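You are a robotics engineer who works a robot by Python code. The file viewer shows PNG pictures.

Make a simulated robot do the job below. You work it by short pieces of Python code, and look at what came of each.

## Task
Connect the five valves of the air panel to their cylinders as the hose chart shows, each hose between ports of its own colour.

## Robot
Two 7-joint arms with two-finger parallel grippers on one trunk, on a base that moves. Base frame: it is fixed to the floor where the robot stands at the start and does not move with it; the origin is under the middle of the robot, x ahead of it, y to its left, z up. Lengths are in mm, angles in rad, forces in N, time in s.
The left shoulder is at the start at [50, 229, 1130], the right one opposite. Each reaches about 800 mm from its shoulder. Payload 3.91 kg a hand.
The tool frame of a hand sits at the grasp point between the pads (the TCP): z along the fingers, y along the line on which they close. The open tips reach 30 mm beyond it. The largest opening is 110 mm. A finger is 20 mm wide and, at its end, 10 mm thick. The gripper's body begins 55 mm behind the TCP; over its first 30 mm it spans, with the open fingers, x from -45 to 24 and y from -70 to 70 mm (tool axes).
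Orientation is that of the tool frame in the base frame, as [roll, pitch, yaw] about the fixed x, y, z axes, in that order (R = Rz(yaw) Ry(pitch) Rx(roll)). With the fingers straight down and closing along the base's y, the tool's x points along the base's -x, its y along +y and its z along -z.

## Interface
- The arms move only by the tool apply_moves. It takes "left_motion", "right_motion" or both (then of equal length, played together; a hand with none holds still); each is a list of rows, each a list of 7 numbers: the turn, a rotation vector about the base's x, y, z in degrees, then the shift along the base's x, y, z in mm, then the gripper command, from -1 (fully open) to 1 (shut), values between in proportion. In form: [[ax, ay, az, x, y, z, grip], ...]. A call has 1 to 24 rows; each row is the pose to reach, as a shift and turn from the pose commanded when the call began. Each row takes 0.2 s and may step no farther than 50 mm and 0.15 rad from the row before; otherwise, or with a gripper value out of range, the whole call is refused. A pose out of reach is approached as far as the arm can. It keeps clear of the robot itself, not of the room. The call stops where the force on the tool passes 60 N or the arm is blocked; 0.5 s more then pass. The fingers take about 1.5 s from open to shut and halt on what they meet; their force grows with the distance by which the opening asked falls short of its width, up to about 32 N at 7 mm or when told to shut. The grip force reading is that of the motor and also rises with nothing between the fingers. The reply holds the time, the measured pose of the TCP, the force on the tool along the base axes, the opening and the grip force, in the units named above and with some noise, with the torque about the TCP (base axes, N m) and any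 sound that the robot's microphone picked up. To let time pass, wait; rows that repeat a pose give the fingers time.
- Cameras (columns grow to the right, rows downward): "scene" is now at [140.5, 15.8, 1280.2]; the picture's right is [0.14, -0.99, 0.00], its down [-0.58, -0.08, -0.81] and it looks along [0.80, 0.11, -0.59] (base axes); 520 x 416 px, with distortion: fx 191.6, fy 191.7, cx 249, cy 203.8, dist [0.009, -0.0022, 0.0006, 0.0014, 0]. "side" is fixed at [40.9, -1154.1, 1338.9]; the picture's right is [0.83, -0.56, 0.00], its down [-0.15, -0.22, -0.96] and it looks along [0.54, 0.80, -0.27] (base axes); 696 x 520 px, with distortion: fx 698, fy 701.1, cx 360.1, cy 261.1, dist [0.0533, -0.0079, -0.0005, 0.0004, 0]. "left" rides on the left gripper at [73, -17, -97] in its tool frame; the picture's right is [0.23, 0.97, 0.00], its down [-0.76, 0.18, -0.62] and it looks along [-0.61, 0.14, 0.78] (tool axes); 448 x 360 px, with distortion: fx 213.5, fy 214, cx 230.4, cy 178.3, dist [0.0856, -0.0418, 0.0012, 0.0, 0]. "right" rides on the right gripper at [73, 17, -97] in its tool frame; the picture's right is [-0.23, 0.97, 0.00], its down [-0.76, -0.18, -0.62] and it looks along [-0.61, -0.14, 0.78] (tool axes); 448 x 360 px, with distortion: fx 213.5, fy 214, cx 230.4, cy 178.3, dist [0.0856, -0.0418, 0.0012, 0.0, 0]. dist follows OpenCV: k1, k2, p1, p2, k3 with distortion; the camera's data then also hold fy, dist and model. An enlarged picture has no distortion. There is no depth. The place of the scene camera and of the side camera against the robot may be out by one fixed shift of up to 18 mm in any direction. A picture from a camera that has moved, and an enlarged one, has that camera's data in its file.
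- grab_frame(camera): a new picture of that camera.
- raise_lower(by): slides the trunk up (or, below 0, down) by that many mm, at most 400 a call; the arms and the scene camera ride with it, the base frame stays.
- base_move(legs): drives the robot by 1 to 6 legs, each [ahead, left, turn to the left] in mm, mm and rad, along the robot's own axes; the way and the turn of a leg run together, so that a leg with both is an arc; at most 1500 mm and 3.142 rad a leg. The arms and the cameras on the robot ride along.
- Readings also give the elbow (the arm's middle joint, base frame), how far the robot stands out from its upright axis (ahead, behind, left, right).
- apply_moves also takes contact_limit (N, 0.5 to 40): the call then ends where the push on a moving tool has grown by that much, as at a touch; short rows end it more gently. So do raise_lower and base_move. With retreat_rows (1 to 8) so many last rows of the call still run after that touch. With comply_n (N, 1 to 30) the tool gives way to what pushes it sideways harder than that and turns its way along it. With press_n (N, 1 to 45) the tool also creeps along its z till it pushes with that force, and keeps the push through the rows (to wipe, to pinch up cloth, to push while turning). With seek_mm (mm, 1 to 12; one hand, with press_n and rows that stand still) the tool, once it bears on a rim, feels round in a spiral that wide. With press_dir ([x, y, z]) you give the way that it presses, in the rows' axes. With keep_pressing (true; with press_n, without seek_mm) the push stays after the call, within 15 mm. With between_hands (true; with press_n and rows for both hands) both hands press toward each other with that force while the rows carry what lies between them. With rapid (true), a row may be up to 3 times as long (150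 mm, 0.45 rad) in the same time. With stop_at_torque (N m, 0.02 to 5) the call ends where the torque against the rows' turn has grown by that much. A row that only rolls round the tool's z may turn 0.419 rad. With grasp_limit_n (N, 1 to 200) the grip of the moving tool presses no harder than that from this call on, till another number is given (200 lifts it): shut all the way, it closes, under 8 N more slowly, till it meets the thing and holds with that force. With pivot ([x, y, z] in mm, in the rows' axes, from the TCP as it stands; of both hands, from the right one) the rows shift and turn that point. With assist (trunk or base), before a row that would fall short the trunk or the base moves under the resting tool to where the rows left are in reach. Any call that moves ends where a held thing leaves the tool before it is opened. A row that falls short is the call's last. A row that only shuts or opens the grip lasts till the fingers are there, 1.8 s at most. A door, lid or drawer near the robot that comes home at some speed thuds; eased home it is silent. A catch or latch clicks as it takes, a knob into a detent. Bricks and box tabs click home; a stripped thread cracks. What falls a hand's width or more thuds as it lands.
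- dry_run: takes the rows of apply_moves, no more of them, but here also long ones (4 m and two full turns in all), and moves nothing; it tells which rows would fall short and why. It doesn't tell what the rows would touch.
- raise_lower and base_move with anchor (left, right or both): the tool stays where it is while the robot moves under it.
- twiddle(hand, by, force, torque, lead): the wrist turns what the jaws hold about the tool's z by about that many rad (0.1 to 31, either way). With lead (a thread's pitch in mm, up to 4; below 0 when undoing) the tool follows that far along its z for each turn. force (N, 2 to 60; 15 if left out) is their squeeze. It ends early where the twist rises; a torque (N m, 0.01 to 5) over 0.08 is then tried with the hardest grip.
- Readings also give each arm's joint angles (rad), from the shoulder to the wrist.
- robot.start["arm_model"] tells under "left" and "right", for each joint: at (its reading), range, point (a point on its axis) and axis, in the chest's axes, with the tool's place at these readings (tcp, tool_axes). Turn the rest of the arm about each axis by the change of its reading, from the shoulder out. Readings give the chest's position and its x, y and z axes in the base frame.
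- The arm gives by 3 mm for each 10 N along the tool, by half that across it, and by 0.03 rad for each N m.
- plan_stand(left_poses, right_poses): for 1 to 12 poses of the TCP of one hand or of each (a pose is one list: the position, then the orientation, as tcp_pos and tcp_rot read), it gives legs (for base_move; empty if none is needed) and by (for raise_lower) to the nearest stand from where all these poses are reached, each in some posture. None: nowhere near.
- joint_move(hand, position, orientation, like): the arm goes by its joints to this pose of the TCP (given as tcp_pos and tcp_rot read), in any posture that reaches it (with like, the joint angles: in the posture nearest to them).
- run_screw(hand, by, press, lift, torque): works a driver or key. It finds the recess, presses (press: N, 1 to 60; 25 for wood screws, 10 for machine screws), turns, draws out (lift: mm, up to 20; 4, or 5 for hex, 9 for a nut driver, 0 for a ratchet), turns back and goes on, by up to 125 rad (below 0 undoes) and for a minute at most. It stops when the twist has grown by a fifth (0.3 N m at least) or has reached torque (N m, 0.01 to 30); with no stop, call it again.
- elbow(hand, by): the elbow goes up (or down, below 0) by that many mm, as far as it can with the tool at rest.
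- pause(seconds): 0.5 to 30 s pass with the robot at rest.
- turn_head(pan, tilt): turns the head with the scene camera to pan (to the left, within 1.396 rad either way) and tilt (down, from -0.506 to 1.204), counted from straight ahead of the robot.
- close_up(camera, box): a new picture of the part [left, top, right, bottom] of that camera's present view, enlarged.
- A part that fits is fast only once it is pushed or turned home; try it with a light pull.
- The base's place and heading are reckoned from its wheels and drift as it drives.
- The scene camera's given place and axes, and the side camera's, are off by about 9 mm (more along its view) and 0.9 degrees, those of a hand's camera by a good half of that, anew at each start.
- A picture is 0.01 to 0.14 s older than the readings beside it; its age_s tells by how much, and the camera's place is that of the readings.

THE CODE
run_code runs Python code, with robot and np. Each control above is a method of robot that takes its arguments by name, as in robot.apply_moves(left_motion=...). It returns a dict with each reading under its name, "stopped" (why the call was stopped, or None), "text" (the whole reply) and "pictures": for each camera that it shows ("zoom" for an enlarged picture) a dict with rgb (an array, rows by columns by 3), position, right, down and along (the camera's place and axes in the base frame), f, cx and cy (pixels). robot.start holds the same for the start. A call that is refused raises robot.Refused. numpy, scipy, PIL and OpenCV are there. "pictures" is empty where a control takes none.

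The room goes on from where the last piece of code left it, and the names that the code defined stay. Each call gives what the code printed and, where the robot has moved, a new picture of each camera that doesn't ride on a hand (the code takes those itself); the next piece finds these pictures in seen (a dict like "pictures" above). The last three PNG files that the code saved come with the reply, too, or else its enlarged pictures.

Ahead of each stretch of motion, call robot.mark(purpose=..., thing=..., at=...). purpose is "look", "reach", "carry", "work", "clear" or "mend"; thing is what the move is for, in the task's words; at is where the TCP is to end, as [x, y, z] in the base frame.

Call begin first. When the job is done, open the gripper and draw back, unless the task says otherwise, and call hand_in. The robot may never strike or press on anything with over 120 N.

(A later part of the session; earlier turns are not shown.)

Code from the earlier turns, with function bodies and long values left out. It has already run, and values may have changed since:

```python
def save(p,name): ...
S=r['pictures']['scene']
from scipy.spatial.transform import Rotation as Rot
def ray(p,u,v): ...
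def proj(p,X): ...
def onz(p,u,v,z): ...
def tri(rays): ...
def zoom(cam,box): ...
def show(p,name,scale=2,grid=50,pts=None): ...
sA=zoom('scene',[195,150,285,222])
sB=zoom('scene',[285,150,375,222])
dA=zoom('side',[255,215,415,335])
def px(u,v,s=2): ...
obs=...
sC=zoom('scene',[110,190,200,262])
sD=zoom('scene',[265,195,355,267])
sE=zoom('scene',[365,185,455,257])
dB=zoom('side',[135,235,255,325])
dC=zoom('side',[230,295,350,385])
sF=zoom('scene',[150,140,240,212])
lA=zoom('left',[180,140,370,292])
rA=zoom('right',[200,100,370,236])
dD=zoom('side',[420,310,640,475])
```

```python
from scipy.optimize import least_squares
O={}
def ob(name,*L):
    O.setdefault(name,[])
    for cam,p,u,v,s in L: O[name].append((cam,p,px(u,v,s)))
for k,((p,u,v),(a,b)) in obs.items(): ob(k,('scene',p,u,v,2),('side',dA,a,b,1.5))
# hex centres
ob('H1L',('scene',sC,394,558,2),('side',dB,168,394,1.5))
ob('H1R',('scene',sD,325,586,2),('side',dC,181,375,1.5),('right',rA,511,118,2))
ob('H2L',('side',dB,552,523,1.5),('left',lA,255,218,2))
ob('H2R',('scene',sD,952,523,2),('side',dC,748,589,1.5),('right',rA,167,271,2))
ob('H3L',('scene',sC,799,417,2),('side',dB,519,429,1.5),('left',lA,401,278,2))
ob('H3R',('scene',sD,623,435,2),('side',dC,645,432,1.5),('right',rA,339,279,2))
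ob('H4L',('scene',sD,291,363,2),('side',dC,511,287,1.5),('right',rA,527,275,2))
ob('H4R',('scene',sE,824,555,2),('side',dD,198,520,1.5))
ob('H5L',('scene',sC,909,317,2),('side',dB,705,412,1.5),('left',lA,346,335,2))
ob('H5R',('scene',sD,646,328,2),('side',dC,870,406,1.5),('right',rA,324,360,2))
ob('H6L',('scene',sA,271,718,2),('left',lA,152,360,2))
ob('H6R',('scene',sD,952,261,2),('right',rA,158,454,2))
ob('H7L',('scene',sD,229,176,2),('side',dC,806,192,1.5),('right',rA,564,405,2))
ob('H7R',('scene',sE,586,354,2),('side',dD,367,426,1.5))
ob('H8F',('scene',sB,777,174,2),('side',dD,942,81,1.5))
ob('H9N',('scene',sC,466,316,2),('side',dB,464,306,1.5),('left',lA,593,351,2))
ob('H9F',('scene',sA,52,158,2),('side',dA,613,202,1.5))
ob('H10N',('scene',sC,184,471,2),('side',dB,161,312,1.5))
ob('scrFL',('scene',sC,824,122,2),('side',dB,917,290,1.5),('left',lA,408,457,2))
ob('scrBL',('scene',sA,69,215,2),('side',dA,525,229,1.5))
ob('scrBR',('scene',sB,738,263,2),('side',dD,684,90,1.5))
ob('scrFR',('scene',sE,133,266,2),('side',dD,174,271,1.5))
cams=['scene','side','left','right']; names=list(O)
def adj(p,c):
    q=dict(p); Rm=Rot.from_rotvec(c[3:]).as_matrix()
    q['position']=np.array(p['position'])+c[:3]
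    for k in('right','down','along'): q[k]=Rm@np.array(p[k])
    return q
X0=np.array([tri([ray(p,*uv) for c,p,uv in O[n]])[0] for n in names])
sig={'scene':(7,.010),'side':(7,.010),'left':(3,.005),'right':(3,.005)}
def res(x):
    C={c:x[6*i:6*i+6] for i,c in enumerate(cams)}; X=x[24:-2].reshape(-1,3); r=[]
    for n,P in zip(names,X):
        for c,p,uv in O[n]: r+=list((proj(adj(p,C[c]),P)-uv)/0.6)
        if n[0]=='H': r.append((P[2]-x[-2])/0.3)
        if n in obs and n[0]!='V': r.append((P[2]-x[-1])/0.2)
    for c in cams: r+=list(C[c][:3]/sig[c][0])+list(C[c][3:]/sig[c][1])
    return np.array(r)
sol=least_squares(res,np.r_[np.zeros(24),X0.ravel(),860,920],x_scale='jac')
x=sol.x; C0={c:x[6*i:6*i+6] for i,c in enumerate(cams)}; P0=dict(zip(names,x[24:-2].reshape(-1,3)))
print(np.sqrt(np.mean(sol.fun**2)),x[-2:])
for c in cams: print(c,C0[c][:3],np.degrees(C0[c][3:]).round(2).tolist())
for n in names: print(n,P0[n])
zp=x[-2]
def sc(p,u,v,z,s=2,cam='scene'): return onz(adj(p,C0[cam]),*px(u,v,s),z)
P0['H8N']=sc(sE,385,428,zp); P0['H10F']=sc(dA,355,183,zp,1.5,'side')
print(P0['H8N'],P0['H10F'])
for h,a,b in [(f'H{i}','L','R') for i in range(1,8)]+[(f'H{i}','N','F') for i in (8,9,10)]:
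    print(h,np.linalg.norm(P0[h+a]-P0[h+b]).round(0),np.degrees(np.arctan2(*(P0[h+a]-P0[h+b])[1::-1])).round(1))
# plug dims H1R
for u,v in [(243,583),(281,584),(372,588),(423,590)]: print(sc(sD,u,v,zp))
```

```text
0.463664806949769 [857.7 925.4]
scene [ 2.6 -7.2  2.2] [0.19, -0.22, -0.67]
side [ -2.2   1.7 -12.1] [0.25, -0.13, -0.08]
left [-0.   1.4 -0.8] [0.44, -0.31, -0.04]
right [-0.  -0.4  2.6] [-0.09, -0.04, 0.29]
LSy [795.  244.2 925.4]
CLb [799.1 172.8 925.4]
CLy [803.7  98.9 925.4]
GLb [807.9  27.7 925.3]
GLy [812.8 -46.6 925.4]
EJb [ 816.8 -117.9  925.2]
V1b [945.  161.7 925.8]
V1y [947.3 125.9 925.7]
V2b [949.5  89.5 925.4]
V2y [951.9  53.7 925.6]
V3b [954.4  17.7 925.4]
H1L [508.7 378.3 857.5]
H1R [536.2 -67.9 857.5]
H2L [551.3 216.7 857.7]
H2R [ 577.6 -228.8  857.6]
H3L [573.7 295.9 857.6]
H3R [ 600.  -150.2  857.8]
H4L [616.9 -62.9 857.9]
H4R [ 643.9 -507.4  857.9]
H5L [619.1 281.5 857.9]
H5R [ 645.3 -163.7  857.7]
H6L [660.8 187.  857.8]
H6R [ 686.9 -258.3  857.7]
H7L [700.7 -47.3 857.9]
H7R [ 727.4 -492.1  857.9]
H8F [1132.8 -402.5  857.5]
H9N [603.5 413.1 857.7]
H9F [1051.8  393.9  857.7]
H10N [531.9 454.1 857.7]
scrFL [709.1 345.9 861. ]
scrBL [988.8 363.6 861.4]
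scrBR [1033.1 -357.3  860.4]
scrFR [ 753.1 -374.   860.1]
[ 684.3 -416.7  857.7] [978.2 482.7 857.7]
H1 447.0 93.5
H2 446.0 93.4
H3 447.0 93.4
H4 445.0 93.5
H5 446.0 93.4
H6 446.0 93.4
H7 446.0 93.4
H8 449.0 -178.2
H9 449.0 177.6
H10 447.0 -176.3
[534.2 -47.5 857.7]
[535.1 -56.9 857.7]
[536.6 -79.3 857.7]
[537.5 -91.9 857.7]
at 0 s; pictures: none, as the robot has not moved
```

```python
SD=robot.grab_frame(camera='side')['pictures']['side']
zt=848.7
print('wall base',[sc(S,u,v,0) for u,v in[(302,830),(340,722),(398,520)]])
print('table corners',sc(S,209,490,zt),sc(S,950,528,zt))
print('post foot',sc(S,785,785,0))
print('legs',sc(S,356,682,0),sc(S,712,710,0))
z1=zoom('scene',[220,95,340,191])
cz=zoom('side',[370,140,580,320])
def t2(a,b): return tri([ray(adj(a[0],C0['scene']),*a[1:]),ray(adj(b[0],C0['side']),*b[1:])])
print('chart TL',t2((z1,54,49),(cz,203,39)),'TR',t2((z1,440,52),(cz,604,96)))
print('LEFT SLIDE box BL',t2((z1,62,272),(cz,102,297)))
print('V1 coil label', t2((sA,*px(562,125)),(dA,*px(845,213,1.5))))
# rail: near end in side view, post foot known
pf=sc(S,785,785,0)
for u,v in [(362,322),(414,343),(414,380),(696,236),(696,270)]:
    o,d=ray(adj(SD,C0['side']),u,v); print((u,v),[ (o+d*(yy-o[1])/d[1]) for yy in (pf[1]+40,pf[1]-40)])
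g1=zoom('scene',[0,80,230,264]); show(g1,'a.png')
g2=zoom('side',[0,0,280,210]); show(g2,'b.png',1.5)
g3=zoom('scene',[340,0,520,180]); show(g3,'c.png',2)
```

```text
wall base [array([232.7, 474.9,   0. ]), array([428.2, 479.4,   0. ]), array([1079.8,  548.7,    0. ])]
table corners [477.3 490.2 848.7] [ 542.9 -543.7  848.7]
post foot [ 453.6 -639.9    0. ]
legs [520.8 476.2   0. ] [ 584.8 -513.6    0. ]
chart TL (array([1170. ,  224.7, 1116.5]), [0.4852982895717143, 0.4852982895712457]) TR (array([1188.2, -202.6, 1117.5]), [1.2120833118532957, 1.2120833118529837])
LEFT SLIDE box BL (array([1045.3,  201.6,  904.4]), [1.1169510471556237, 1.1169510471559385])
V1 coil label (array([990.9, 145.9, 913.7]), [0.2576502019605563, 0.25765020196039934])
(362, 322) [array([ 416.1, -599.9, 1077.5]), array([ 361.5, -679.9, 1113.6])]
(414, 343) [array([ 484.5, -599.9, 1039.1]), array([ 420. , -679.9, 1080.7])]
(414, 380) [array([ 485.6, -599.9,  995.3]), array([ 420.9, -679.9, 1043.3])]
(696, 236) [array([1003.9, -599.9, 1087.5]), array([ 864.2, -679.9, 1122.1])]
(696, 270) [array([1015.8, -599.9, 1034.3]), array([ 874.3, -679.9, 1076.7])]
at 0 s; pictures: a.png, b.png, c.png
```

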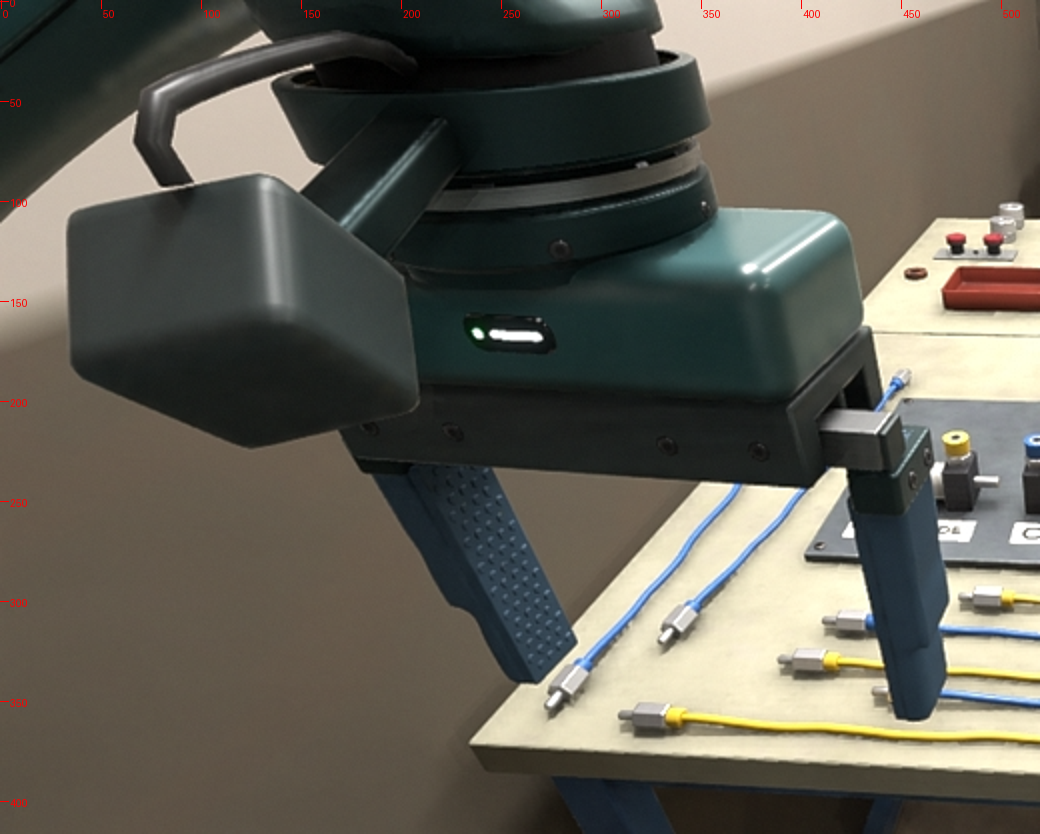

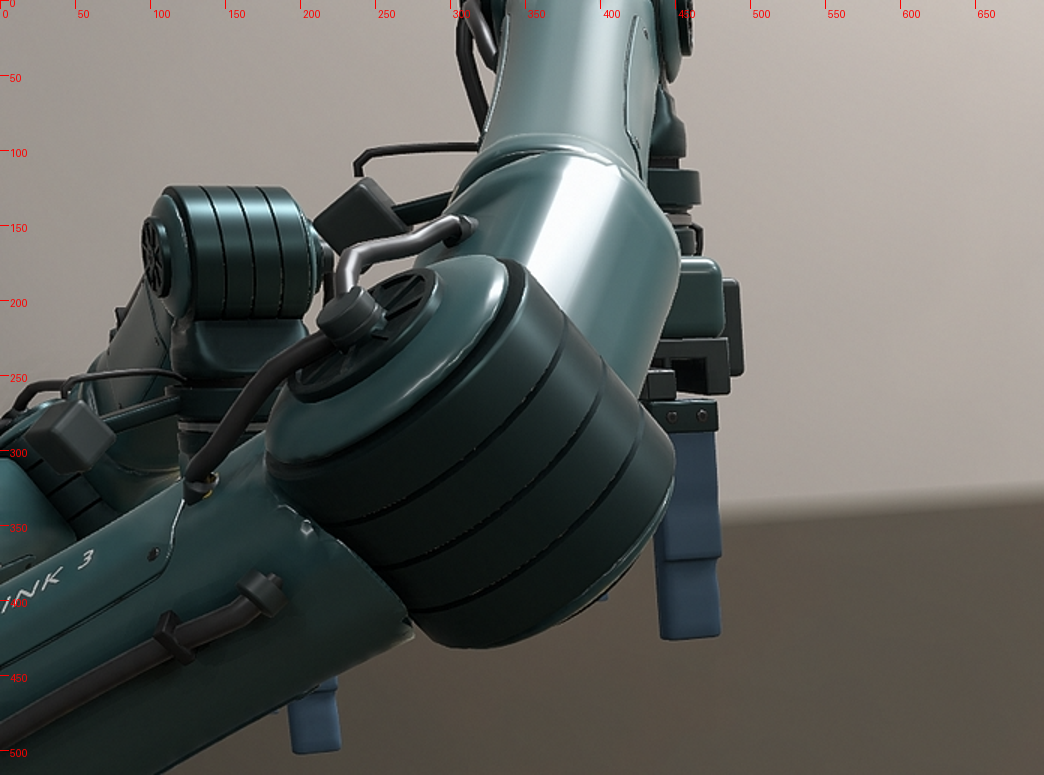

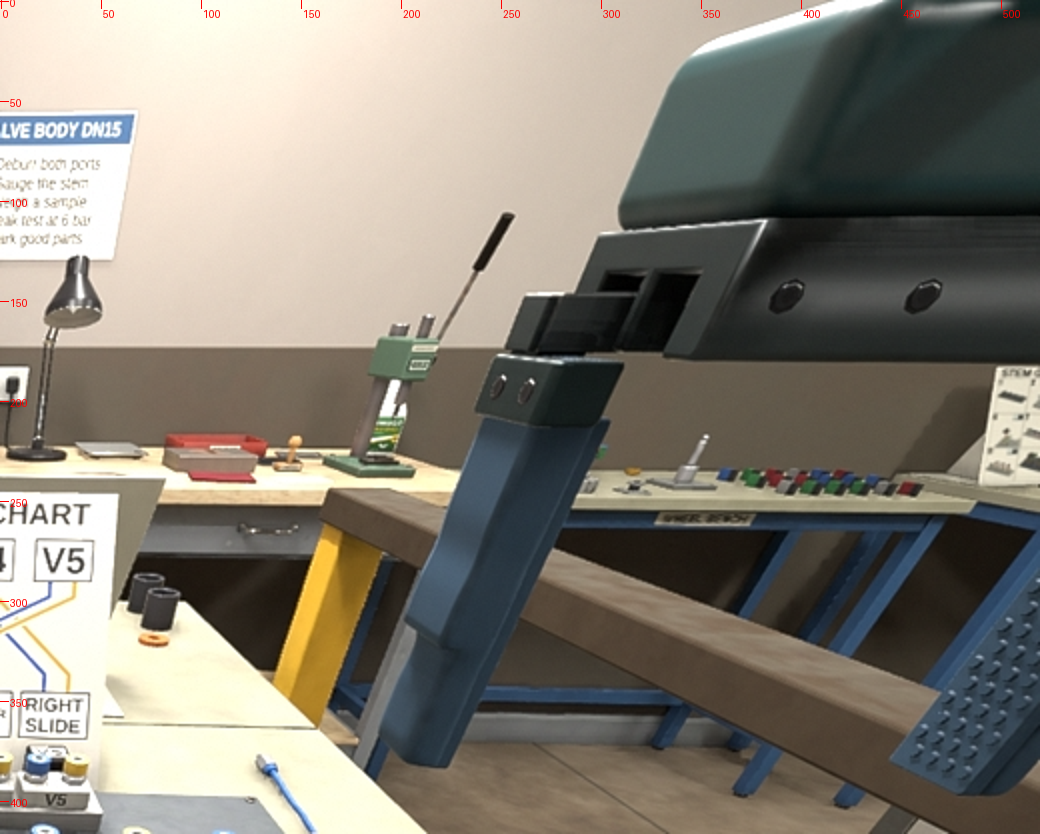

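```python
g1=zoom('scene',[110,240,330,416]); show(g1,'a.png')
g2=zoom('left',[230,0,448,175]); show(g2,'b.png',2)
g3=zoom('right',[0,20,230,290]); show(g3,'c.png',2)
```

```text
at 0 s; pictures: a.png, b.png, c.png
```

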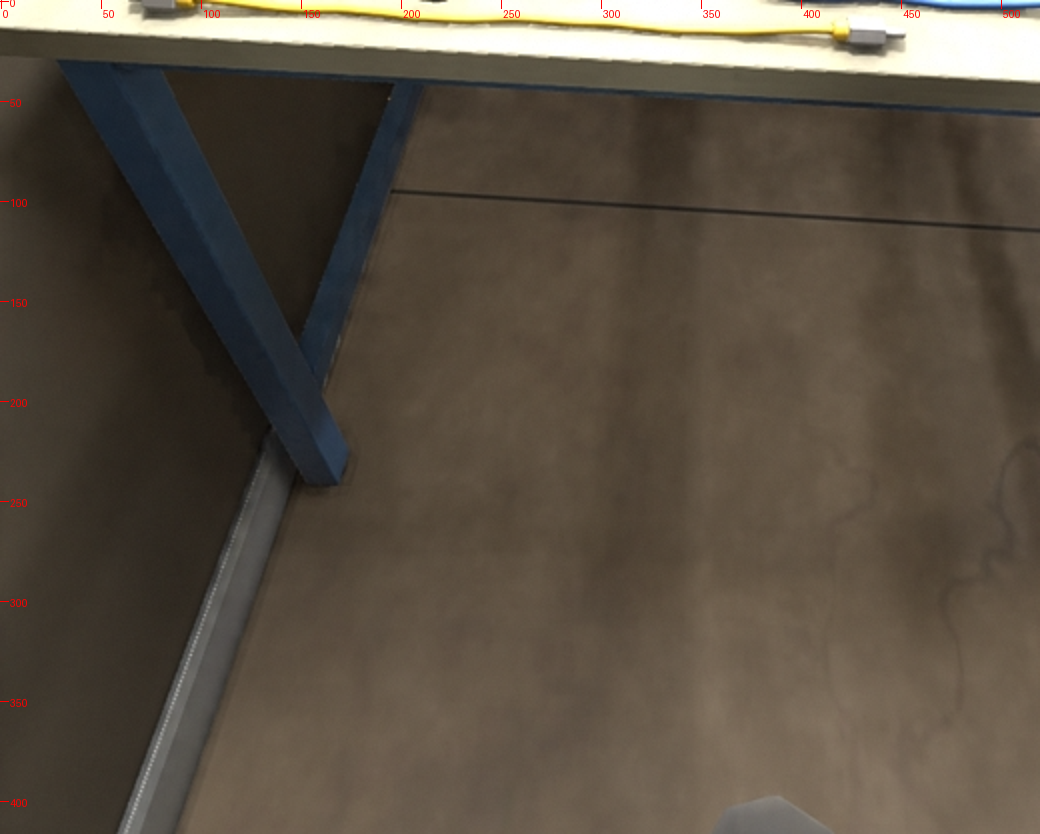

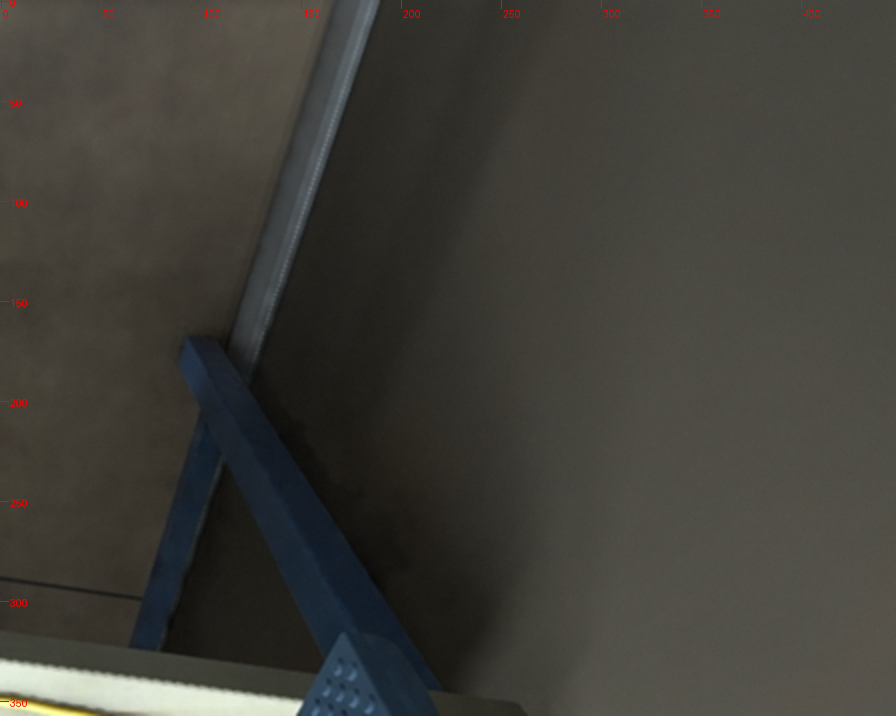

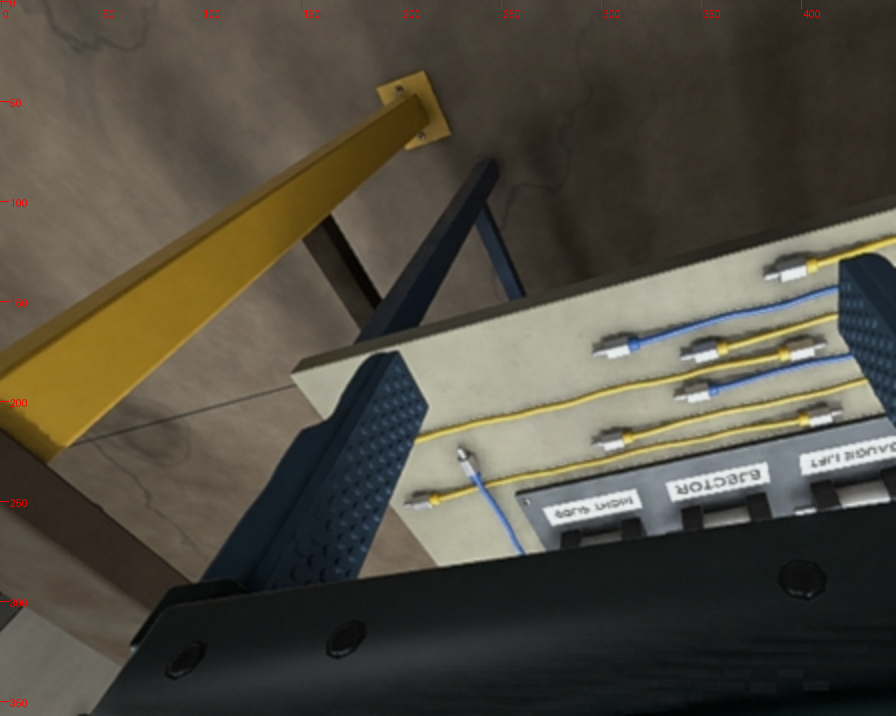

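```python
print('skirt foot',[sc(g1,u,v,0) for u,v in[(175,832),(240,640),(297,475)]])
print('skirt foot L',[sc(g2,u,v,0,2,'left') for u,v in[(333,0),(280,175),(228,345)]])
for (a,b) in [((118,832),(378,0)),((270,428),(250,385))]:
    for z in (60,80,100): print(z,sc(g1,*a,z),sc(g2,*b,z,2,'left'))
print('base front',sc(g1,776,797,300),sc(g1,776,797,200))
print('post',[sc(g3,u,v,0,2,'right') for u,v in[(425,71),(451,133),(377,90),(427,113)]])
# wall two-tone border seen in scene and side
def line_pts(p,cam,uvs,s): return [ray(adj(p,C0[cam]),*px(u,v,s)) for u,v in uvs]
a=line_pts(S,'scene',[(457,152),(335,196)],2); b=line_pts(SD,'side',[(200,143),(696,95)],1)
n1=np.cross(a[0][1],a[1][1]); n2=np.cross(b[0][1],b[1][1]); d=np.cross(n1,n2); d/=np.linalg.norm(d); print(d*100)
for xx in (300,600,1000):
    print(np.linalg.solve(np.array([n1,n2,[1,0,0]]),[n1@a[0][0],n2@b[0][0],xx]))
```

```text
skirt foot [array([225.4, 489.8,   0. ]), array([366.4, 498.4,   0. ]), array([521. , 506.3,   0. ])]
skirt foot L [array([158.2, 482.4,   0. ]), array([318.7, 493.3,   0. ]), array([510.7, 505.6,  -0. ])]
60 [214.9 519.   60. ] [152.2 509.8  60. ]
80 [213.7 510.6  80. ] [153.8 503.4  80. ]
100 [212.5 502.3 100. ] [155.4 497.1 100. ]
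60 [545.7 537.4  60. ] [537.  533.3  60. ]
80 [539.1 528.7  80. ] [532.  526.5  80. ]
100 [532.5 520.1 100. ] [527.  519.8 100. ]
base front [280.5 -59.4 300. ] [294.5 -66.3 200. ]
post [array([ 390.7, -572.8,    0. ]), array([ 506.3, -567.4,    0. ]), array([ 399.9, -680. ,    0. ]), array([ 460.4, -600.3,    0. ])]
[-99.9   2.1  -3.2]
[ 300.   545.1 1131.2]
[ 600.   538.8 1140.7]
[1000.   530.5 1153.4]
at 0 s; pictures: none, as the robot has not moved
```

```python
AM=robot.start['arm_model']
def rv(a,t):
    a=np.asarray(a,float); K=np.array([[0,-a[2],a[1]],[a[2],0,-a[0]],[-a[1],a[0],0]])
    return np.eye(3)+np.sin(t)*K+(1-np.cos(t))*K@K
MOD={}
for h in AM:
    m=AM[h]; ax=np.array(m['axis']); ax/=np.linalg.norm(ax,axis=1)[:,None]
    MOD[h]=dict(q0=np.array(m['at']),lo=np.array(m['range'])[:,0],hi=np.array(m['range'])[:,1],p=np.array(m['point']),a=ax,t=np.array(m['tcp']),R=np.array(m['tool_axes']).T)
def fk(h,q):
    m=MOD[h]; Rr=np.eye(3); t=np.zeros(3); P=[];A=[]
    for i in range(7):
        P.append(Rr@m['p'][i]+t); A.append(Rr@m['a'][i])
        Ri=rv(m['a'][i],q[i]-m['q0'][i]); t=t+Rr@(m['p'][i]-Ri@m['p'][i]); Rr=Rr@Ri
    return Rr@m['t']+t,Rr@m['R'],np.array(P),np.array(A)
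for h in MOD:
    p,Rm,P,A=fk(h,np.zeros(7)); print(h,p,'\n',Rm.round(2),'\n',P,'\n',A.round(2))
r=robot.dry_run(right_motion=[[0,0,0,100,0,-50,-1],[30,0,0,200,0,-100,-1]]); print(r)
print(robot.plan_stand(left_poses=[[950,100,950,3.14,0.7,3.14]]))
```

```text
left [  50.1  229.1 -800. ] 
 [[-1.  0. -0.]
 [ 0.  1.  0.]
 [ 0.  0. -1.]] 
 [[  50.   164.6    0. ]
 [  50.   229.     0. ]
 [  50.   229.   -93. ]
 [  70.1  229.  -310. ]
 [  50.1  229.  -406. ]
 [  50.1  229.  -610. ]
 [  50.1  229.  -665. ]] 
 [[ 0. -1.  0.]
 [ 1.  0.  0.]
 [-0.  0.  1.]
 [-0. -1. -0.]
 [-0. -0.  1.]
 [-0. -1. -0.]
 [ 0. -0.  1.]]
right [  50.  -229.1 -800.1] 
 [[-1. -0. -0.]
 [-0.  1. -0.]
 [ 0. -0. -1.]] 
 [[  50.  -164.6    0. ]
 [  50.  -229.     0. ]
 [  50.  -229.   -93. ]
 [  70.  -229.  -310. ]
 [  50.  -229.  -406. ]
 [  50.  -229.1 -610.1]
 [  50.  -229.  -665.1]] 
 [[ 0. -1.  0.]
 [-1.  0.  0.]
 [ 0. -0. -1.]
 [-0. -1.  0.]
 [-0. -0. -1.]
 [-0. -1.  0.]
 [-0. -0. -1.]]
{'stopped': None, 'text': 'every row is in reach', 'every row is in reach': '', 'pictures': {}}
{'stopped': None, 'text': 'legs: [[300.0, -75.0, 0.0]]\nby: 0.0', 'legs': [[300.0, -75.0, 0.0]], 'by': 0.0, 'pictures': {}}
at 0 s; pictures: scene, side
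```

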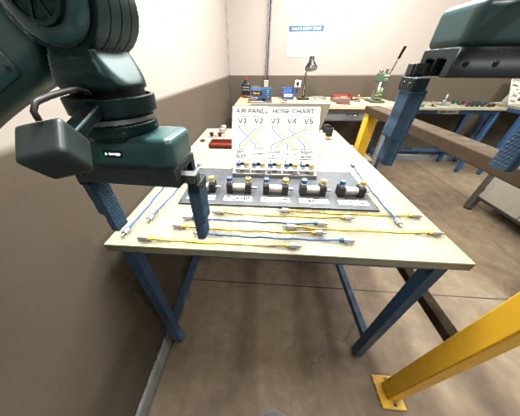

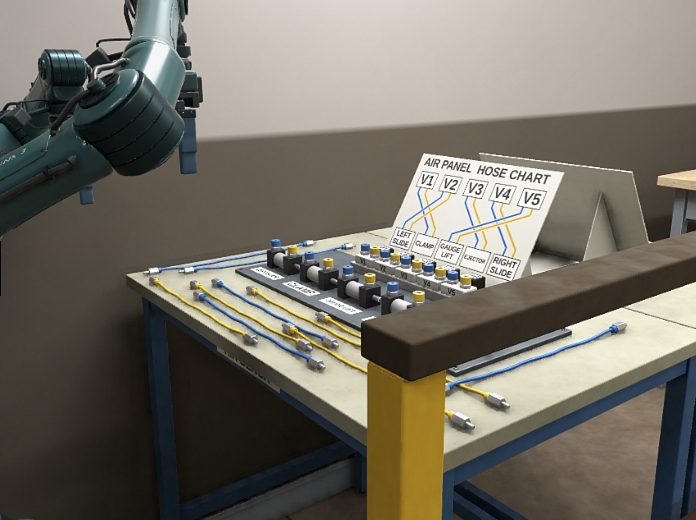

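```python
D=np.radians
Rx=lambda t:rv([1,0,0],t); Ry=lambda t:rv([0,1,0],t); Rz=lambda t:rv([0,0,1],t)
RT0=np.diag([-1.,1,-1])
SW=np.linspace(-np.pi,np.pi,72,endpoint=False)
q4s=np.linspace(0.1,2.513,400); w4=np.array([np.array([20,0,-310])+Ry(-t)@np.array([-20,0,-300]) for t in q4s]); d4=np.linalg.norm(w4,axis=1)
i0=np.argmax(d4); q4s=q4s[i0:]; d4=d4[i0:]
def ik_all(h,p,Rm,stand):
    """stand=(x,y,yaw,z). returns q (n,7), elbow (n,3), wrist, shoulder (world)"""
    s=1 if h=='left' else -1; B=Rz(stand[2]); o=np.array([stand[0],stand[1],stand[3]])
    p=B.T@(p-o); Rm=B.T@Rm
    Sh=np.array([50,229.*s,0]); W=p-190*Rm[:,2]; v=W-Sh; d=np.linalg.norm(v)
    if d>d4[0] or d<d4[-1]: return np.zeros((0,7)),np.zeros((0,3)),B@W+o,B@Sh+o
    q4=np.interp(-d,-d4,q4s); w=np.array([20,0,-310])+Ry(-q4)@np.array([-20,0,-300])
    R0=Rot.align_vectors([v/d],[w/np.linalg.norm(w)])[0]
    Rs=(Rot.from_rotvec(SW[:,None]*v/d)*R0)
    e=Rs.as_euler('YXZ'); Rsm=Rs.as_matrix()
    Rw=np.einsum('nji,jk->nik',Rsm@Ry(-q4),Rm@RT0.T)
    import warnings
    with warnings.catch_warnings():
        warnings.simplefilter('ignore'); f=Rot.from_matrix(Rw).as_euler('ZYZ')
    E=Sh+Rsm@np.array([20,0,-310.]); Q=[];EE=[]
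    wr=lambda a:(a+np.pi)%(2*np.pi)-np.pi
    for b1 in (0,1):
        e1=e if b1==0 else np.c_[e[:,0]+np.pi,np.pi-e[:,1],e[:,2]+np.pi]
        for b2 in (0,1):
            f1=f if b2==0 else np.c_[f[:,0]+np.pi,-f[:,1],f[:,2]+np.pi]
            q=wr(np.c_[-e1[:,0],s*e1[:,1],s*e1[:,2],np.full(len(SW),q4),s*f1[:,0],-f1[:,1],s*f1[:,2]])
            ok=np.all((q>=MOD[h]['lo'])&(q<=MOD[h]['hi']),axis=1); Q.append(q[ok]);EE.append(E[ok])
    return np.vstack(Q),np.vstack(EE)@B.T+o,B@W+o,B@Sh+o
def e2R(e): return Rot.from_euler('xyz',e).as_matrix()
st=robot.start
for h in ('left','right'):
    Q,E,W,Sh=ik_all(h,np.array(st[h+'_tcp_pos']),e2R(st[h+'_tcp_rot']),(0,0,0,1130))
    k=np.argmin(np.abs(Q-st[h+'_joint angles']).max(1)); print(len(Q),Q[k].round(2).tolist(),E[k])
PA=D(3.45); U=np.array([np.cos(PA),np.sin(PA),0]); V=np.array([-np.sin(PA),np.cos(PA),0]); Z=np.array([0,0,1.])
PORT={}
vb=np.mean([P0[n]+V*36*i for i,n in enumerate(['V1b','V1y','V2b','V2y','V3b'])],axis=0)
for i in range(10): PORT[f'V{i//2+1}'+'by'[i%2]]=vb-V*36*i
for i,n in enumerate(['LS','CL','GL','EJ','RS']):
    PORT[n+'b']=P0['GLb']+V*145.6*(2-i); PORT[n+'y']=PORT[n+'b']-V*74.2
for n in PORT: print(n,PORT[n],PORT[n]-P0[n] if n in P0 else '')
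def graspR(a,th,opt):
    """a: plug axis toward tip (horizontal at pick); th tilt; opt B camera on hose side"""
    z=np.sin(th)*a-np.cos(th)*Z; x=-(np.cos(th)*a+np.sin(th)*Z)
    if opt=='A': x=-x
    return np.c_[x,np.cross(z,x),z]
def insR(psi,th,opt):
    hd=np.array([np.cos(psi),np.sin(psi),0]); z=np.cos(th)*hd-np.sin(th)*Z; x=np.sin(th)*hd+np.cos(th)*Z
    if opt=='A': x=-x
    return np.c_[x,np.cross(z,x),z]
def wall_cl(X): return 491+0.06*X[...,0]-X[...,1]
def rail_cl(X):
    dy=np.maximum(X[...,1]-(-622+0.06*X[...,0]),0)+np.maximum((-700+0.06*X[...,0])-X[...,1],0); dz=np.maximum(X[...,2]-1105,0); dx=np.maximum(410-X[...,0],0)
    return np.sqrt(dy**2+dz**2+dx**2)
def table_cl(X):
    dx=np.maximum(508-0.06*X[...,1]-X[...,0],0); dz=np.maximum(X[...,2]-870,0); return np.hypot(dx,dz)
def margin(h,Q): return np.minimum(Q-MOD[h]['lo'],MOD[h]['hi']-Q)
def feas(h,p,Rm,stand,wb=None):
    Q,E,W,Sh=ik_all(h,p,Rm,stand)
    if len(Q)==0: return Q,E
    cl=np.minimum.reduce([wall_cl(E),rail_cl(E),table_cl(E),rail_cl((E+W)/2)])-70
    s=1 if h=='left' else -1
    Eb=(E-np.array([stand[0],stand[1],0]))@Rz(stand[2]); ok=(cl>10)&((s*Eb[:,1]>190)|(Eb[:,0]>230))&(margin(h,Q).min(1)>0.05)
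    if wb is not None: ok&=(Q[:,5]*wb>0)
    return Q[ok],E[ok]
```

```text
48 [1.81, 0.74, -1.14, 2.11, 2.06, -1.96, 1.51] [ 281.7  425.5 1194.8]
40 [2.18, 0.72, -1.44, 1.71, -1.0, 2.0, -1.99] [ 250.1 -418.9 1272.8]
V1b [945.3 161.6 925.6] [ 0.3 -0.1 -0.2]
V1y [947.5 125.6 925.6] [ 0.1 -0.3 -0.1]
V2b [949.6  89.7 925.6] [0.2 0.2 0.1]
V2y [951.8  53.8 925.6] [-0.1  0.  -0. ]
V3b [954.   17.8 925.6] [-0.4  0.2  0.2]
V3y [956.1 -18.1 925.6] 
V4b [958.3 -54.  925.6] 
V4y [960.4 -90.  925.6] 
V5b [ 962.6 -125.9  925.6] 
V5y [ 964.8 -161.8  925.6] 
LSb [790.4 318.3 925.3] 
LSy [794.9 244.3 925.3] [-0.1  0.1 -0.1]
CLb [799.2 173.  925.3] [ 0.   0.2 -0.1]
CLy [803.6  98.9 925.3] [-0.1  0.  -0.1]
GLb [807.9  27.7 925.3] [0. 0. 0.]
GLy [812.4 -46.4 925.3] [-0.4  0.2 -0.1]
EJb [ 816.7 -117.7  925.3] [-0.1  0.3  0. ]
EJy [ 821.2 -191.7  925.3] 
RSb [ 825.5 -263.   925.3] 
RSy [ 829.9 -337.1  925.3]
at 0 s; pictures: none, as the robot has not moved
```

```python
AX={}
for h,a,b in [(f'H{i}','L','R') for i in range(1,8)]+[(f'H{i}','N','F') for i in (8,9,10)]:
    d=P0[h+a]-P0[h+b]; d[2]=0; d/=np.linalg.norm(d); AX[h+a]=d; AX[h+b]=-d
def rep(h,p,Rm,stand):
    Q,E=feas(h,p,Rm,stand); out=''
    if len(Q)==0: return '   --'
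    for wb in (1,-1):
        q=Q[Q[:,5]*wb>0]
        if len(q):
            k=np.argmax(margin(h,q).min(1)); out+=f' [{len(q):2d} '+' '.join(f'{t:5.2f}' for t in q[k])+']'
        else: out+=' '*47
    return out
stand=(300,-80,PA,1200)
for opt in 'BA':
  for th in (D(35),):
    print('=====',opt,np.degrees(th))
    for n in AX:
        if n in('H3L','H3R','H5L','H5R','H6L','H6R'): continue
        for h in ('left','right'):
            if n[-1]=='L' and h=='right' or n[-1]=='R' and h=='left': continue
            Rm=graspR(AX[n],th,opt); print(f'{n:5s}',h[0],rep(h,P0[n]-25*Rm[:,2],Rm,stand))
    for h,n,ps in [('left','V3b',(-90,-60,-30,0)),('left','V1b',(-60,-30,0)),('left','LSb',(-30,0,30)),('left','GLb',(-30,0)),('right','V5b',(90,60,30,0)),('right','V2b',(60,30,0)),('right','RSy',(-30,0,30)),('right','EJb',(0,30))]:
        for psi in ps:
            Rm=insR(D(psi)+PA,th,opt); print(f'{n:4s}',h[0],f'{psi:3d}',rep(h,PORT[n]+[0,0,12]-25*Rm[:,2],Rm,stand))
```

```text
===== B 35.0
H1L   l  [13 -0.22 -0.13  0.46  2.37  2.58  1.77 -2.26] [ 9 -0.22 -0.13  0.46  2.37 -0.56 -1.77  0.89]
H1R   r  [ 6  1.35 -0.21 -1.96  1.71 -1.59  1.83  0.43] [ 6  1.35 -0.21 -1.96  1.71  1.55 -1.83 -2.71]
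H2L   l  [ 8  1.49  0.74 -2.19  2.31 -2.02  1.74  0.13] [ 3  1.71  0.58 -2.44  2.31  1.22 -1.52 -2.92]
H2R   r  [11  1.56  0.24 -2.18  2.12 -1.71  1.64  0.36] [11  1.68  0.15 -2.29  2.12  1.52 -1.49 -2.77]
H4L   l  [ 8  1.45 -0.20 -2.00  1.50 -1.57  1.76  0.17]                                               
H4R   r  [12  1.57  1.29 -2.19  2.14 -2.28  1.57 -0.53] [10  1.57  1.29 -2.19  2.14  0.86 -1.57  2.61]
H7L   l  [10  1.46 -0.19 -2.01  1.24 -1.62  1.75 -0.11]                                               
H7R   r  [ 6  1.60  1.05 -2.16  1.85 -2.13  1.51 -0.61] [ 6  1.60  1.05 -2.16  1.85  1.02 -1.51  2.54]
H8N   l    --
H8N   r  [11  1.57  0.92 -2.12  1.43 -1.20  1.57  0.44] [11  1.48  0.95 -1.99  1.43  1.87 -1.62 -2.69]
H8F   l    --
H8F   r    --
H9N   l  [28  1.61  1.11 -2.20  1.38 -1.35  1.60  0.10] [19  1.62 -0.04  2.21  1.38 -2.42 -1.19  2.10]
H9N   r    --
H9F   l    --
H9F   r    --
H10N  l  [30  1.53  0.04  2.07  1.49  0.91  1.18 -1.24] [23  1.53  0.04  2.07  1.49 -2.24 -1.18  1.90]
H10N  r    --
H10F  l    --
H10F  r    --
V3b  l -90    --
V3b  l -60  [35  1.30  0.51 -1.56  1.11 -1.03  0.56 -0.88] [32  1.30  0.51 -1.56  1.11  2.11 -0.56  2.26]
V3b  l -30  [25  1.17  0.53 -1.41  1.45 -2.45  0.63  0.68] [22  1.37  0.53 -1.71  1.45  0.67 -0.51 -2.21]
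V3b  l   0  [12  1.69  0.20 -2.22  1.44 -2.55  0.91  1.90] [28  1.25  0.35 -1.55  1.44  0.33 -1.12 -1.73]
V1b  l -60  [48  0.97  0.62 -0.83  1.01 -1.35  1.02 -1.08] [51  1.01  0.65 -0.93  1.01  1.87 -0.97  2.05]
V1b  l -30  [28  1.31  0.84 -1.63  1.46 -2.00  0.36  0.33] [24  1.56  0.80 -2.00  1.46  1.06 -0.20 -2.52]
V1b  l   0  [13  1.69  0.61 -2.21  1.59 -2.71  0.76  1.78] [22  1.01  0.69 -1.21  1.59  0.33 -0.98 -2.05]
LSb  l -30  [36  0.09  0.54  0.35  1.80 -2.02  1.27 -0.66] [42  0.15  0.42  0.44  1.80  1.03 -1.40  2.42]
LSb  l   0  [22 -0.05  0.74  0.06  2.06 -2.63  1.00  0.33] [21 -0.03  1.03 -0.14  2.06  0.48 -0.86 -2.47]
LSb  l  30  [ 6 -1.04  2.41  0.33  2.08 -2.73  1.12  2.42] [29  0.12  0.31 -0.02  2.08 -0.21 -1.38 -2.55]
GLb  l -30  [13  0.50  0.61 -0.79  2.07 -2.75  1.03  0.51] [23  0.57  0.66 -0.88  2.07  0.39 -1.00 -2.55]
GLb  l   0  [10  1.83  0.27 -2.35  2.04 -2.68  1.26  2.26] [23  0.55  0.38 -0.95  2.04 -0.13 -1.50 -2.14]
V5b  r  90    --
V5b  r  60  [36  1.31  0.56 -1.58  1.11 -0.94  0.58 -0.97] [33  1.26  0.56 -1.48  1.11  2.09 -0.62  2.22]
V5b  r  30  [23  1.18  0.60 -1.43  1.47 -2.40  0.59  0.64] [20  1.39  0.60 -1.74  1.47  0.71 -0.47 -2.24]
V5b  r   0  [12  1.72  0.26 -2.26  1.49 -2.58  0.87  1.92] [26  1.26  0.42 -1.57  1.49  0.34 -1.09 -1.73]
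V2b  r  60  [30  1.31  0.03 -1.56  0.80 -1.30  0.49 -0.56] [27  1.34  0.03 -1.65  0.80  1.94 -0.45  2.56]
V2b  r  30  [20  1.43 -0.02 -1.84  1.04 -2.47  0.59  1.17] [26  1.26 -0.00 -1.54  1.04  0.56 -0.69 -2.22]
V2b  r   0  [ 8  1.30 -0.29 -1.66  0.78 -2.72  1.07  1.46] [15  1.27 -0.28 -1.59  0.78  0.36 -1.09 -1.72]
RSy  r -30  [13  0.13 -0.12 -0.02  2.09  2.60  1.33  0.39] [21  1.60  0.85 -2.11  2.09  0.39 -1.49 -1.07]
RSy  r   0                                                 [15  1.56  1.19 -2.07  2.15  0.16 -0.90 -1.49]
RSy  r  30  [20  0.04  0.75  0.01  1.97 -2.09  0.98 -0.28] [23  0.16  0.19  0.37  1.97  0.80 -1.45  2.49]
EJb  r   0  [11  1.82  0.25 -2.33  2.02 -2.67  1.27  2.25] [23  1.57  0.42 -2.05  2.02  0.36 -1.39 -1.17]
EJb  r  30  [11  0.58  0.64 -0.89  2.06 -2.77  1.02  0.60] [21  1.53  0.73 -2.02  2.06  0.21 -0.78 -1.61]
===== A 35.0
H1L   l  [ 7 -0.22 -0.13  0.46  2.37  2.58  1.77  0.89] [15 -0.22 -0.13  0.46  2.37 -0.56 -1.77 -2.26]
H1R   r  [ 6  1.35 -0.21 -1.96  1.71 -1.59  1.83 -2.71] [ 6  1.35 -0.21 -1.96  1.71  1.55 -1.83  0.43]
H2L   l  [ 3  1.71  0.58 -2.44  2.31 -1.92  1.52 -2.92] [ 8  1.49  0.74 -2.19  2.31  1.12 -1.74  0.13]
H2R   r  [11  1.68  0.15 -2.29  2.12 -1.62  1.49 -2.77] [11  1.56  0.24 -2.18  2.12  1.44 -1.64  0.36]
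H4L   l                                                 [ 8  1.45 -0.20 -2.00  1.50  1.58 -1.76  0.17]
H4R   r  [10  1.57  1.29 -2.19  2.14 -2.28  1.57  2.61] [12  1.57  1.29 -2.19  2.14  0.86 -1.57 -0.53]
H7L   l                                                 [10  1.46 -0.19 -2.01  1.24  1.52 -1.75 -0.11]
H7R   r  [ 6  1.60  1.05 -2.16  1.85 -2.13  1.51  2.54] [ 6  1.60  1.05 -2.16  1.85  1.02 -1.51 -0.61]
H8N   l    --
H8N   r  [11  1.48  0.95 -1.99  1.43 -1.27  1.62 -2.69] [11  1.57  0.92 -2.12  1.43  1.94 -1.57  0.44]
H8F   l    --
H8F   r    --
H9N   l  [19  1.62 -0.04  2.21  1.38  0.72  1.19  2.10] [28  1.61  1.11 -2.20  1.38  1.79 -1.60  0.10]
H9N   r    --
H9F   l    --
H9F   r    --
H10N  l  [24  1.53  0.04  2.07  1.49  0.91  1.18  1.90] [29  1.53  0.04  2.07  1.49 -2.24 -1.18 -1.24]
H10N  r    --
H10F  l    --
H10F  r    --
V3b  l -90    --
V3b  l -60  [35  1.41  0.51 -1.75  1.11 -0.79  0.49  2.15] [32  1.20  0.50 -1.36  1.11  1.90 -0.65 -0.81]
V3b  l -30  [19  1.17  0.53 -1.41  1.45 -2.45  0.63 -2.46] [28  1.30  0.54 -1.61  1.45  0.69 -0.55  0.84]
V3b  l   0  [12  1.69  0.20 -2.22  1.44 -2.55  0.91 -1.25] [28  1.25  0.35 -1.55  1.44  0.33 -1.12  1.41]
V1b  l -60  [48  1.10  0.69 -1.14  1.01 -1.09  0.90  2.01] [51  0.97  0.62 -0.83  1.01  1.79 -1.02 -1.08]
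V1b  l -30  [20  1.56  0.80 -2.00  1.46 -2.08  0.20 -2.52] [32  0.74  0.66 -0.69  1.46  0.98 -0.78 -0.09]
V1b  l   0  [13  1.69  0.61 -2.21  1.59 -2.71  0.76 -1.36] [22  0.75  0.56 -0.81  1.59  0.24 -1.05  0.81]
LSb  l -30  [36  0.15  0.42  0.44  1.80 -2.11  1.40  2.42] [42  0.09  0.54  0.35  1.80  1.12 -1.27 -0.66]
LSb  l   0  [16 -0.05  0.81  0.02  2.06 -2.63  0.96 -2.73] [27  0.12  0.10  0.43  2.06  0.39 -1.31 -0.33]
LSb  l  30  [ 5 -1.04  2.41  0.33  2.08 -2.73  1.12 -0.72] [30  0.13  0.09  0.12  2.08 -0.28 -1.32  0.36]
GLb  l -30  [10  0.50  0.61 -0.79  2.07 -2.75  1.03 -2.64] [28  0.18  0.11 -0.29  2.07  0.31 -1.25 -0.12]
GLb  l   0  [10  1.83  0.27 -2.35  2.04 -2.68  1.26 -0.88] [23  0.55  0.38 -0.95  2.04 -0.13 -1.50  1.01]
V5b  r  90    --
V5b  r  60  [36  1.37  0.56 -1.68  1.11 -0.82  0.54  2.12] [33  1.16  0.54 -1.27  1.11  1.89 -0.71 -0.86]
V5b  r  30  [17  1.18  0.60 -1.43  1.47 -2.40  0.59 -2.50] [26  1.25  0.60 -1.53  1.47  0.74 -0.55  0.72]
V5b  r   0  [12  1.72  0.26 -2.26  1.49 -2.58  0.87 -1.22] [26  1.26  0.42 -1.57  1.49  0.34 -1.09  1.41]
V2b  r  60  [30  1.34  0.03 -1.65  0.80 -1.20  0.45  2.56] [27  1.31  0.03 -1.56  0.80  1.84 -0.49 -0.56]
V2b  r  30  [20  1.43 -0.02 -1.84  1.04 -2.47  0.59 -1.97] [29  1.26 -0.00 -1.54  1.04  0.56 -0.69  0.93]
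V2b  r   0  [ 8  1.30 -0.29 -1.66  0.78 -2.72  1.07 -1.69] [15  1.27 -0.28 -1.59  0.78  0.36 -1.09  1.42]
RSy  r -30  [13  0.13 -0.12 -0.02  2.09  2.60  1.33 -2.76] [21  1.60  0.85 -2.11  2.09  0.39 -1.49  2.07]
RSy  r   0                                                 [20  1.56  1.19 -2.07  2.15  0.16 -0.90  1.65]
RSy  r  30  [23  0.16  0.19  0.37  1.97 -2.34  1.45  2.49] [20  0.04  0.75  0.01  1.97  1.05 -0.98 -0.28]
EJb  r   0  [11  1.82  0.25 -2.33  2.02 -2.67  1.27 -0.89] [23  1.57  0.42 -2.05  2.02  0.36 -1.39  1.97]
EJb  r  30  [10  0.58  0.64 -0.89  2.06 -2.77  1.02 -2.54] [26  1.53  0.73 -2.02  2.06  0.21 -0.78  1.53]
at 0 s; pictures: none, as the robot has not moved
```

```python
GZ=25
def pick_pose(n,th):
    Rm=graspR(AX[n],D(th),'B'); return P0[n]-GZ*Rm[:,2],Rm
def ins_pose(n,psi,th,up=12):
    Rm=insR(D(psi)+PA,D(th),'B'); return PORT[n]+[0,0,up]-GZ*Rm[:,2],Rm
def score(h,pose,stand):
    Q,E=feas(h,*pose,stand,1)
    k=Q[:,2]<0.3 if len(Q) else []
    Q=Q[k] if len(Q) else Q
    if len(Q)==0: return 0
    m=margin(h,Q); m[:,3]=np.minimum(m[:,3],Q[:,3]-0.45)
    return m.min(1).max()
tasks={'H5L':('left',pick_pose('H5L',30)),'H5R':('right',pick_pose('H5R',38)),'H3L':('left',pick_pose('H3L',30)),'H3R':('right',pick_pose('H3R',38)),
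'H4L':('left',pick_pose('H4L',35)),'H4R':('right',pick_pose('H4R',30)),'H7L':('left',pick_pose('H7L',35)),'H7R':('right',pick_pose('H7R',30)),
'H6L':('left',pick_pose('H6L',30)),'H6R':('right',pick_pose('H6R',38)),'H2L':('left',pick_pose('H2L',45)),'H2R':('right',pick_pose('H2R',30)),
'H1L':('left',pick_pose('H1L',38)),'H1R':('right',pick_pose('H1R',25)),
'V5b':('right',ins_pose('V5b',45,38)),'V4y':('left',ins_pose('V4y',-50,35)),'V2y':('right',ins_pose('V2y',30,38)),'V3b':('left',ins_pose('V3b',0,45)),'V4b':('right',ins_pose('V4b',0,45)),'V1b':('left',ins_pose('V1b',-35,40)),
'RSy':('right',ins_pose('RSy',25,30)),'CLy':('right',ins_pose('CLy',40,25)),'GLy':('left',ins_pose('GLy',-45,30)),'LSy':('left',ins_pose('LSy',-25,30)),
'H8N':('right',pick_pose('H8N',20)),'H8F':('right',pick_pose('H8F',45)),'H9N':('left',pick_pose('H9N',20)),'H9F':('left',pick_pose('H9F',45)),'H10N':('left',pick_pose('H10N',20)),'H10F':('left',pick_pose('H10F',45))}
print(' '*16,' '.join(f'{k:>4s}' for k in tasks))
for sx in (220,270,320,370):
    for sy in (-40,-100):
        for sz in (1130,1200,1270):
            print(f'{sx:4d} {sy:5d} {sz:5d}',' '.join(f'{int(100*score(h,p,(sx,sy,PA,sz))):4d}' for h,p in tasks.values()))
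```

```text
H5L  H5R  H3L  H3R  H4L  H4R  H7L  H7R  H6L  H6R  H2L  H2R  H1L  H1R  V5b  V4y  V2y  V3b  V4b  V1b  RSy  CLy  GLy  LSy  H8N  H8F  H9N  H9F H10N H10F
 220   -40  1130   40   35   34   38    8   35    0   47   41   33   27   39   18   43   42   -8   36   35   48   55   77   12   47   63   44    0   18    0   23    0
 220   -40  1200   42   38   41   36    7   57    0   58   43   39   28   39   15   44   30    0   23   25   40   46   86    0   37   57   52    0    0    0   17    0
 220   -40  1270   49   38   49   36    0   61    0   70   50   41   30   43   31   42    4    0   -8    0   22   27  100    0   35   58   61    0   28    0    7    0
 220  -100  1130   38   36   37   33   24   24   20   33   42   36   24   43   27   30   37   14    2   49   25   47   63    9   61   74   31    0   38    0   39    0
 220  -100  1200   44   36   45   34   23   51   19   53   44   38   28   40   37   30   26   -7    0   41   13   37   64    0   52   83   54    0   50    0   42    0
 220  -100  1270   54   35   53   33   22   61   12   64   52   39   29   44   42   30   -3    0    0   23    0   16   69    0   52   93   64    0   60    0   64    0
 270   -40  1130   36   36   21   39   10   43   10   24   42   31   27   23    0   41   78   51   59   55   65   87   57    0   34   45   33    0   26    0   26    0
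 270   -40  1200   39   37   32   35    9   44    8   56   41   37   26   33   18   40   70   40   55   52   59   80   66    0   24   53   54    0   13    0   24    0
 270   -40  1270   47   36   44   35    8   53    0   65   47   38   27   40   32   39   55   17   47   45   51   66   81    0   22   54   65    0   12    0    6    0
 270  -100  1130   34   36   23   32   25   35   26   23   38   35   22   36   12   26   75   61   39   69   49   81   48    0   47   55   22    0   38    0   64    0
 270  -100  1200   42   36   34   32   25   43   24   44   42   36   24   40   17   27   67   51   35   59   46   74   58    0   39   64   56    0   53    0   32    0
 270  -100  1270   51   35   47   32   24   57   23   60   48   38   25   41   33   27   51   32   20   49   39   60   62    0   39   79   63    0   65    0   51    0
 320   -40  1130   20   38    0   40   10   26   13   37   41   30   15    8    0   34   99   66   58   62   63   92   40    0   23   28   36    0   23   14   27   25
 320   -40  1200   31   37   16   35   10   35   12   54   39   35   24   20    5   34   99   63   39   53   52   92   49    0   12   38   53    0   25    0   27   31
 320   -40  1270   44   34   33   34   10   45   11   58   44   34   24   36   25   35   86   57   22   44   42   86   64    0   13   53   67    0    5    0    7   -7
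 320  -100  1130   21   34    7   31   24   18   28   17   34   36    6   22    0   21  102   82   49   61   56   97   31    0   37   39   23    0   56    0   63   16
 320  -100  1200   31   35   18   29   24   29   28   36   40   35   20   33   12   22   96   79   43   49   50  101   41    0   29   48   49    0   30    0   66    0
 320  -100  1270   47   33   35   30   25   45   26   57   44   36   21   38   15   24   83   69   32   38   44   89   56    0   31   63   67    0   69    0   48    0
 370   -40  1130    0   36    0   30    9   11   15   35   25   26    0    0    0   27   75   70   46   59   59   69   24    0   13   12   51   10   26    8   26    0
 370   -40  1200   15   36    0   36    8   22   14   45   35   32   17    9    0   29   83   55   25   47   46   72   35    0    0   23   54   12   30   25   23   29
 370   -40  1270   32   32   21   33   10   34   13   50   41   32   21   27   16   30   89   48    7   37   33   63   50    0    7   39   67    0    6   13   13   42
 370  -100  1130    0   34    0   26   23    0   29   28   19   37    0   12    0   14   78   80   49   56   59   75   14    0   21   24   39   45   64   33   61   34
 370  -100  1200   16   32    0   27   22   14   28   38   29   33    9   23    0   17   74   67   34   45   52   81   25    0   19   34   20   26   55   16   69   38
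 370  -100  1270   33   31   23   28   24   31   28   54   40   34   24   33    0   20   66   62   17   31   42   93   41    0   25   50   65    0   54    0   48    5
at 0 s; pictures: none, as the robot has not moved
```

```python
def brief(r,hs=('left','right')):
    print('t',r.get('clock'),'stopped:',r['stopped'],'| base',r.get('robot x, y, heading'),'chest',r.get('chest position'))
    for h in hs:
        print(' ',h[0],r[h+'_tcp_pos'],'F',r[h+'_wrist_force'],'w',r[h+'_gripper_width'],'g',r[h+'_grasp_force'],'q',np.round(r[h+'_joint angles'],2).tolist(),'E',r[h+'_elbow'])
    ex=[l for l in r['text'].split('\n') if not any(l.startswith(k) for k in('clock','left_','right_','trunk','robot x','stands','chest','head pan'))]
    if ex: print('  ',ex)
robot.mark(purpose='reach',thing='hoses on the bench',at=[590,90,1248])
r=robot.raise_lower(by=115); brief(r)
r=robot.base_move(legs=[[285,-112,0.059]]); brief(r)
r=robot.turn_head(pan=0.1,tilt=0.92); print(r['text']); LAST=r
```

```text
t 2.0 stopped: None | base [-2.8, 3.2, 0.001] chest [1.5, 0.0, 1245.2]
  l [317.6, 154.3, 1243.9] F [0.1, -0.8, 0.9] w 110.1 g 0.1 q [1.81, 0.74, -1.13, 2.11, 2.06, -1.97, 1.51] E [281.5, 424.9, 1310.6]
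  r [375.8, -182.0, 1330.5] F [-0.1, -0.4, -0.5] w 110.1 g 0.0 q [2.16, 0.72, -1.42, 1.71, -1.0, 2.01, -1.98] E [251.9, -418.1, 1385.3]
t 4.5 stopped: None | base [288.5, -108.3, 0.06] chest [288.1, -106.6, 1243.8]
  l [594.3, 66.3, 1243.6] F [0.7, 0.6, 0.2] w 110.1 g 0.0 q [1.81, 0.74, -1.13, 2.11, 2.06, -1.97, 1.51] E [544.0, 336.1, 1309.6]
  r [672.2, -265.5, 1332.4] F [0.9, -0.6, 0.3] w 110.1 g 0.0 q [2.16, 0.72, -1.42, 1.71, -1.0, 2.01, -1.98] E [563.1, -510.9, 1386.2]
clock: 5.7
left_tcp_pos: [595.0, 65.2, 1243.8]
left_tcp_rot: [-3.141, 0.001, -3.081]
left_wrist_force: [0.8, 0.4, 0.0]
left_torque: [0.01, -0.01, -0.01]
left_gripper_width: 110.1
left_grasp_force: 0.1
left_joint angles: [1.806, 0.742, -1.134, 2.11, 2.058, -1.967, 1.506]
left_elbow: [544.0, 336.1, 1309.6]
right_tcp_pos: [671.9, -266.4, 1331.2]
right_tcp_rot: [-3.141, -0.001, -3.085]
right_wrist_force: [-1.1, 0.3, 0.3]
right_torque: [0.02, 0.01, -0.01]
right_gripper_width: 110.1
right_grasp_force: 0.1
right_joint angles: [2.164, 0.721, -1.417, 1.71, -1.005, 2.012, -1.984]
right_elbow: [563.1, -510.9, 1386.2]
trunk travel left (down, up): [-464.0, 39.0]
robot x, y, heading: [288.7, -108.4, 0.06]
stands out: [420.0, 295.0, 493.0, 484.0]
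chest position: [288.6, -106.8, 1243.8]
chest axes: [[0.9983, 0.059, 0.0], [-0.059, 0.9983, 0.0], [0.0, 0.0, 1.0]]
head pan, tilt: [0.101, 0.918]
at 6 s; pictures: scene, side
```

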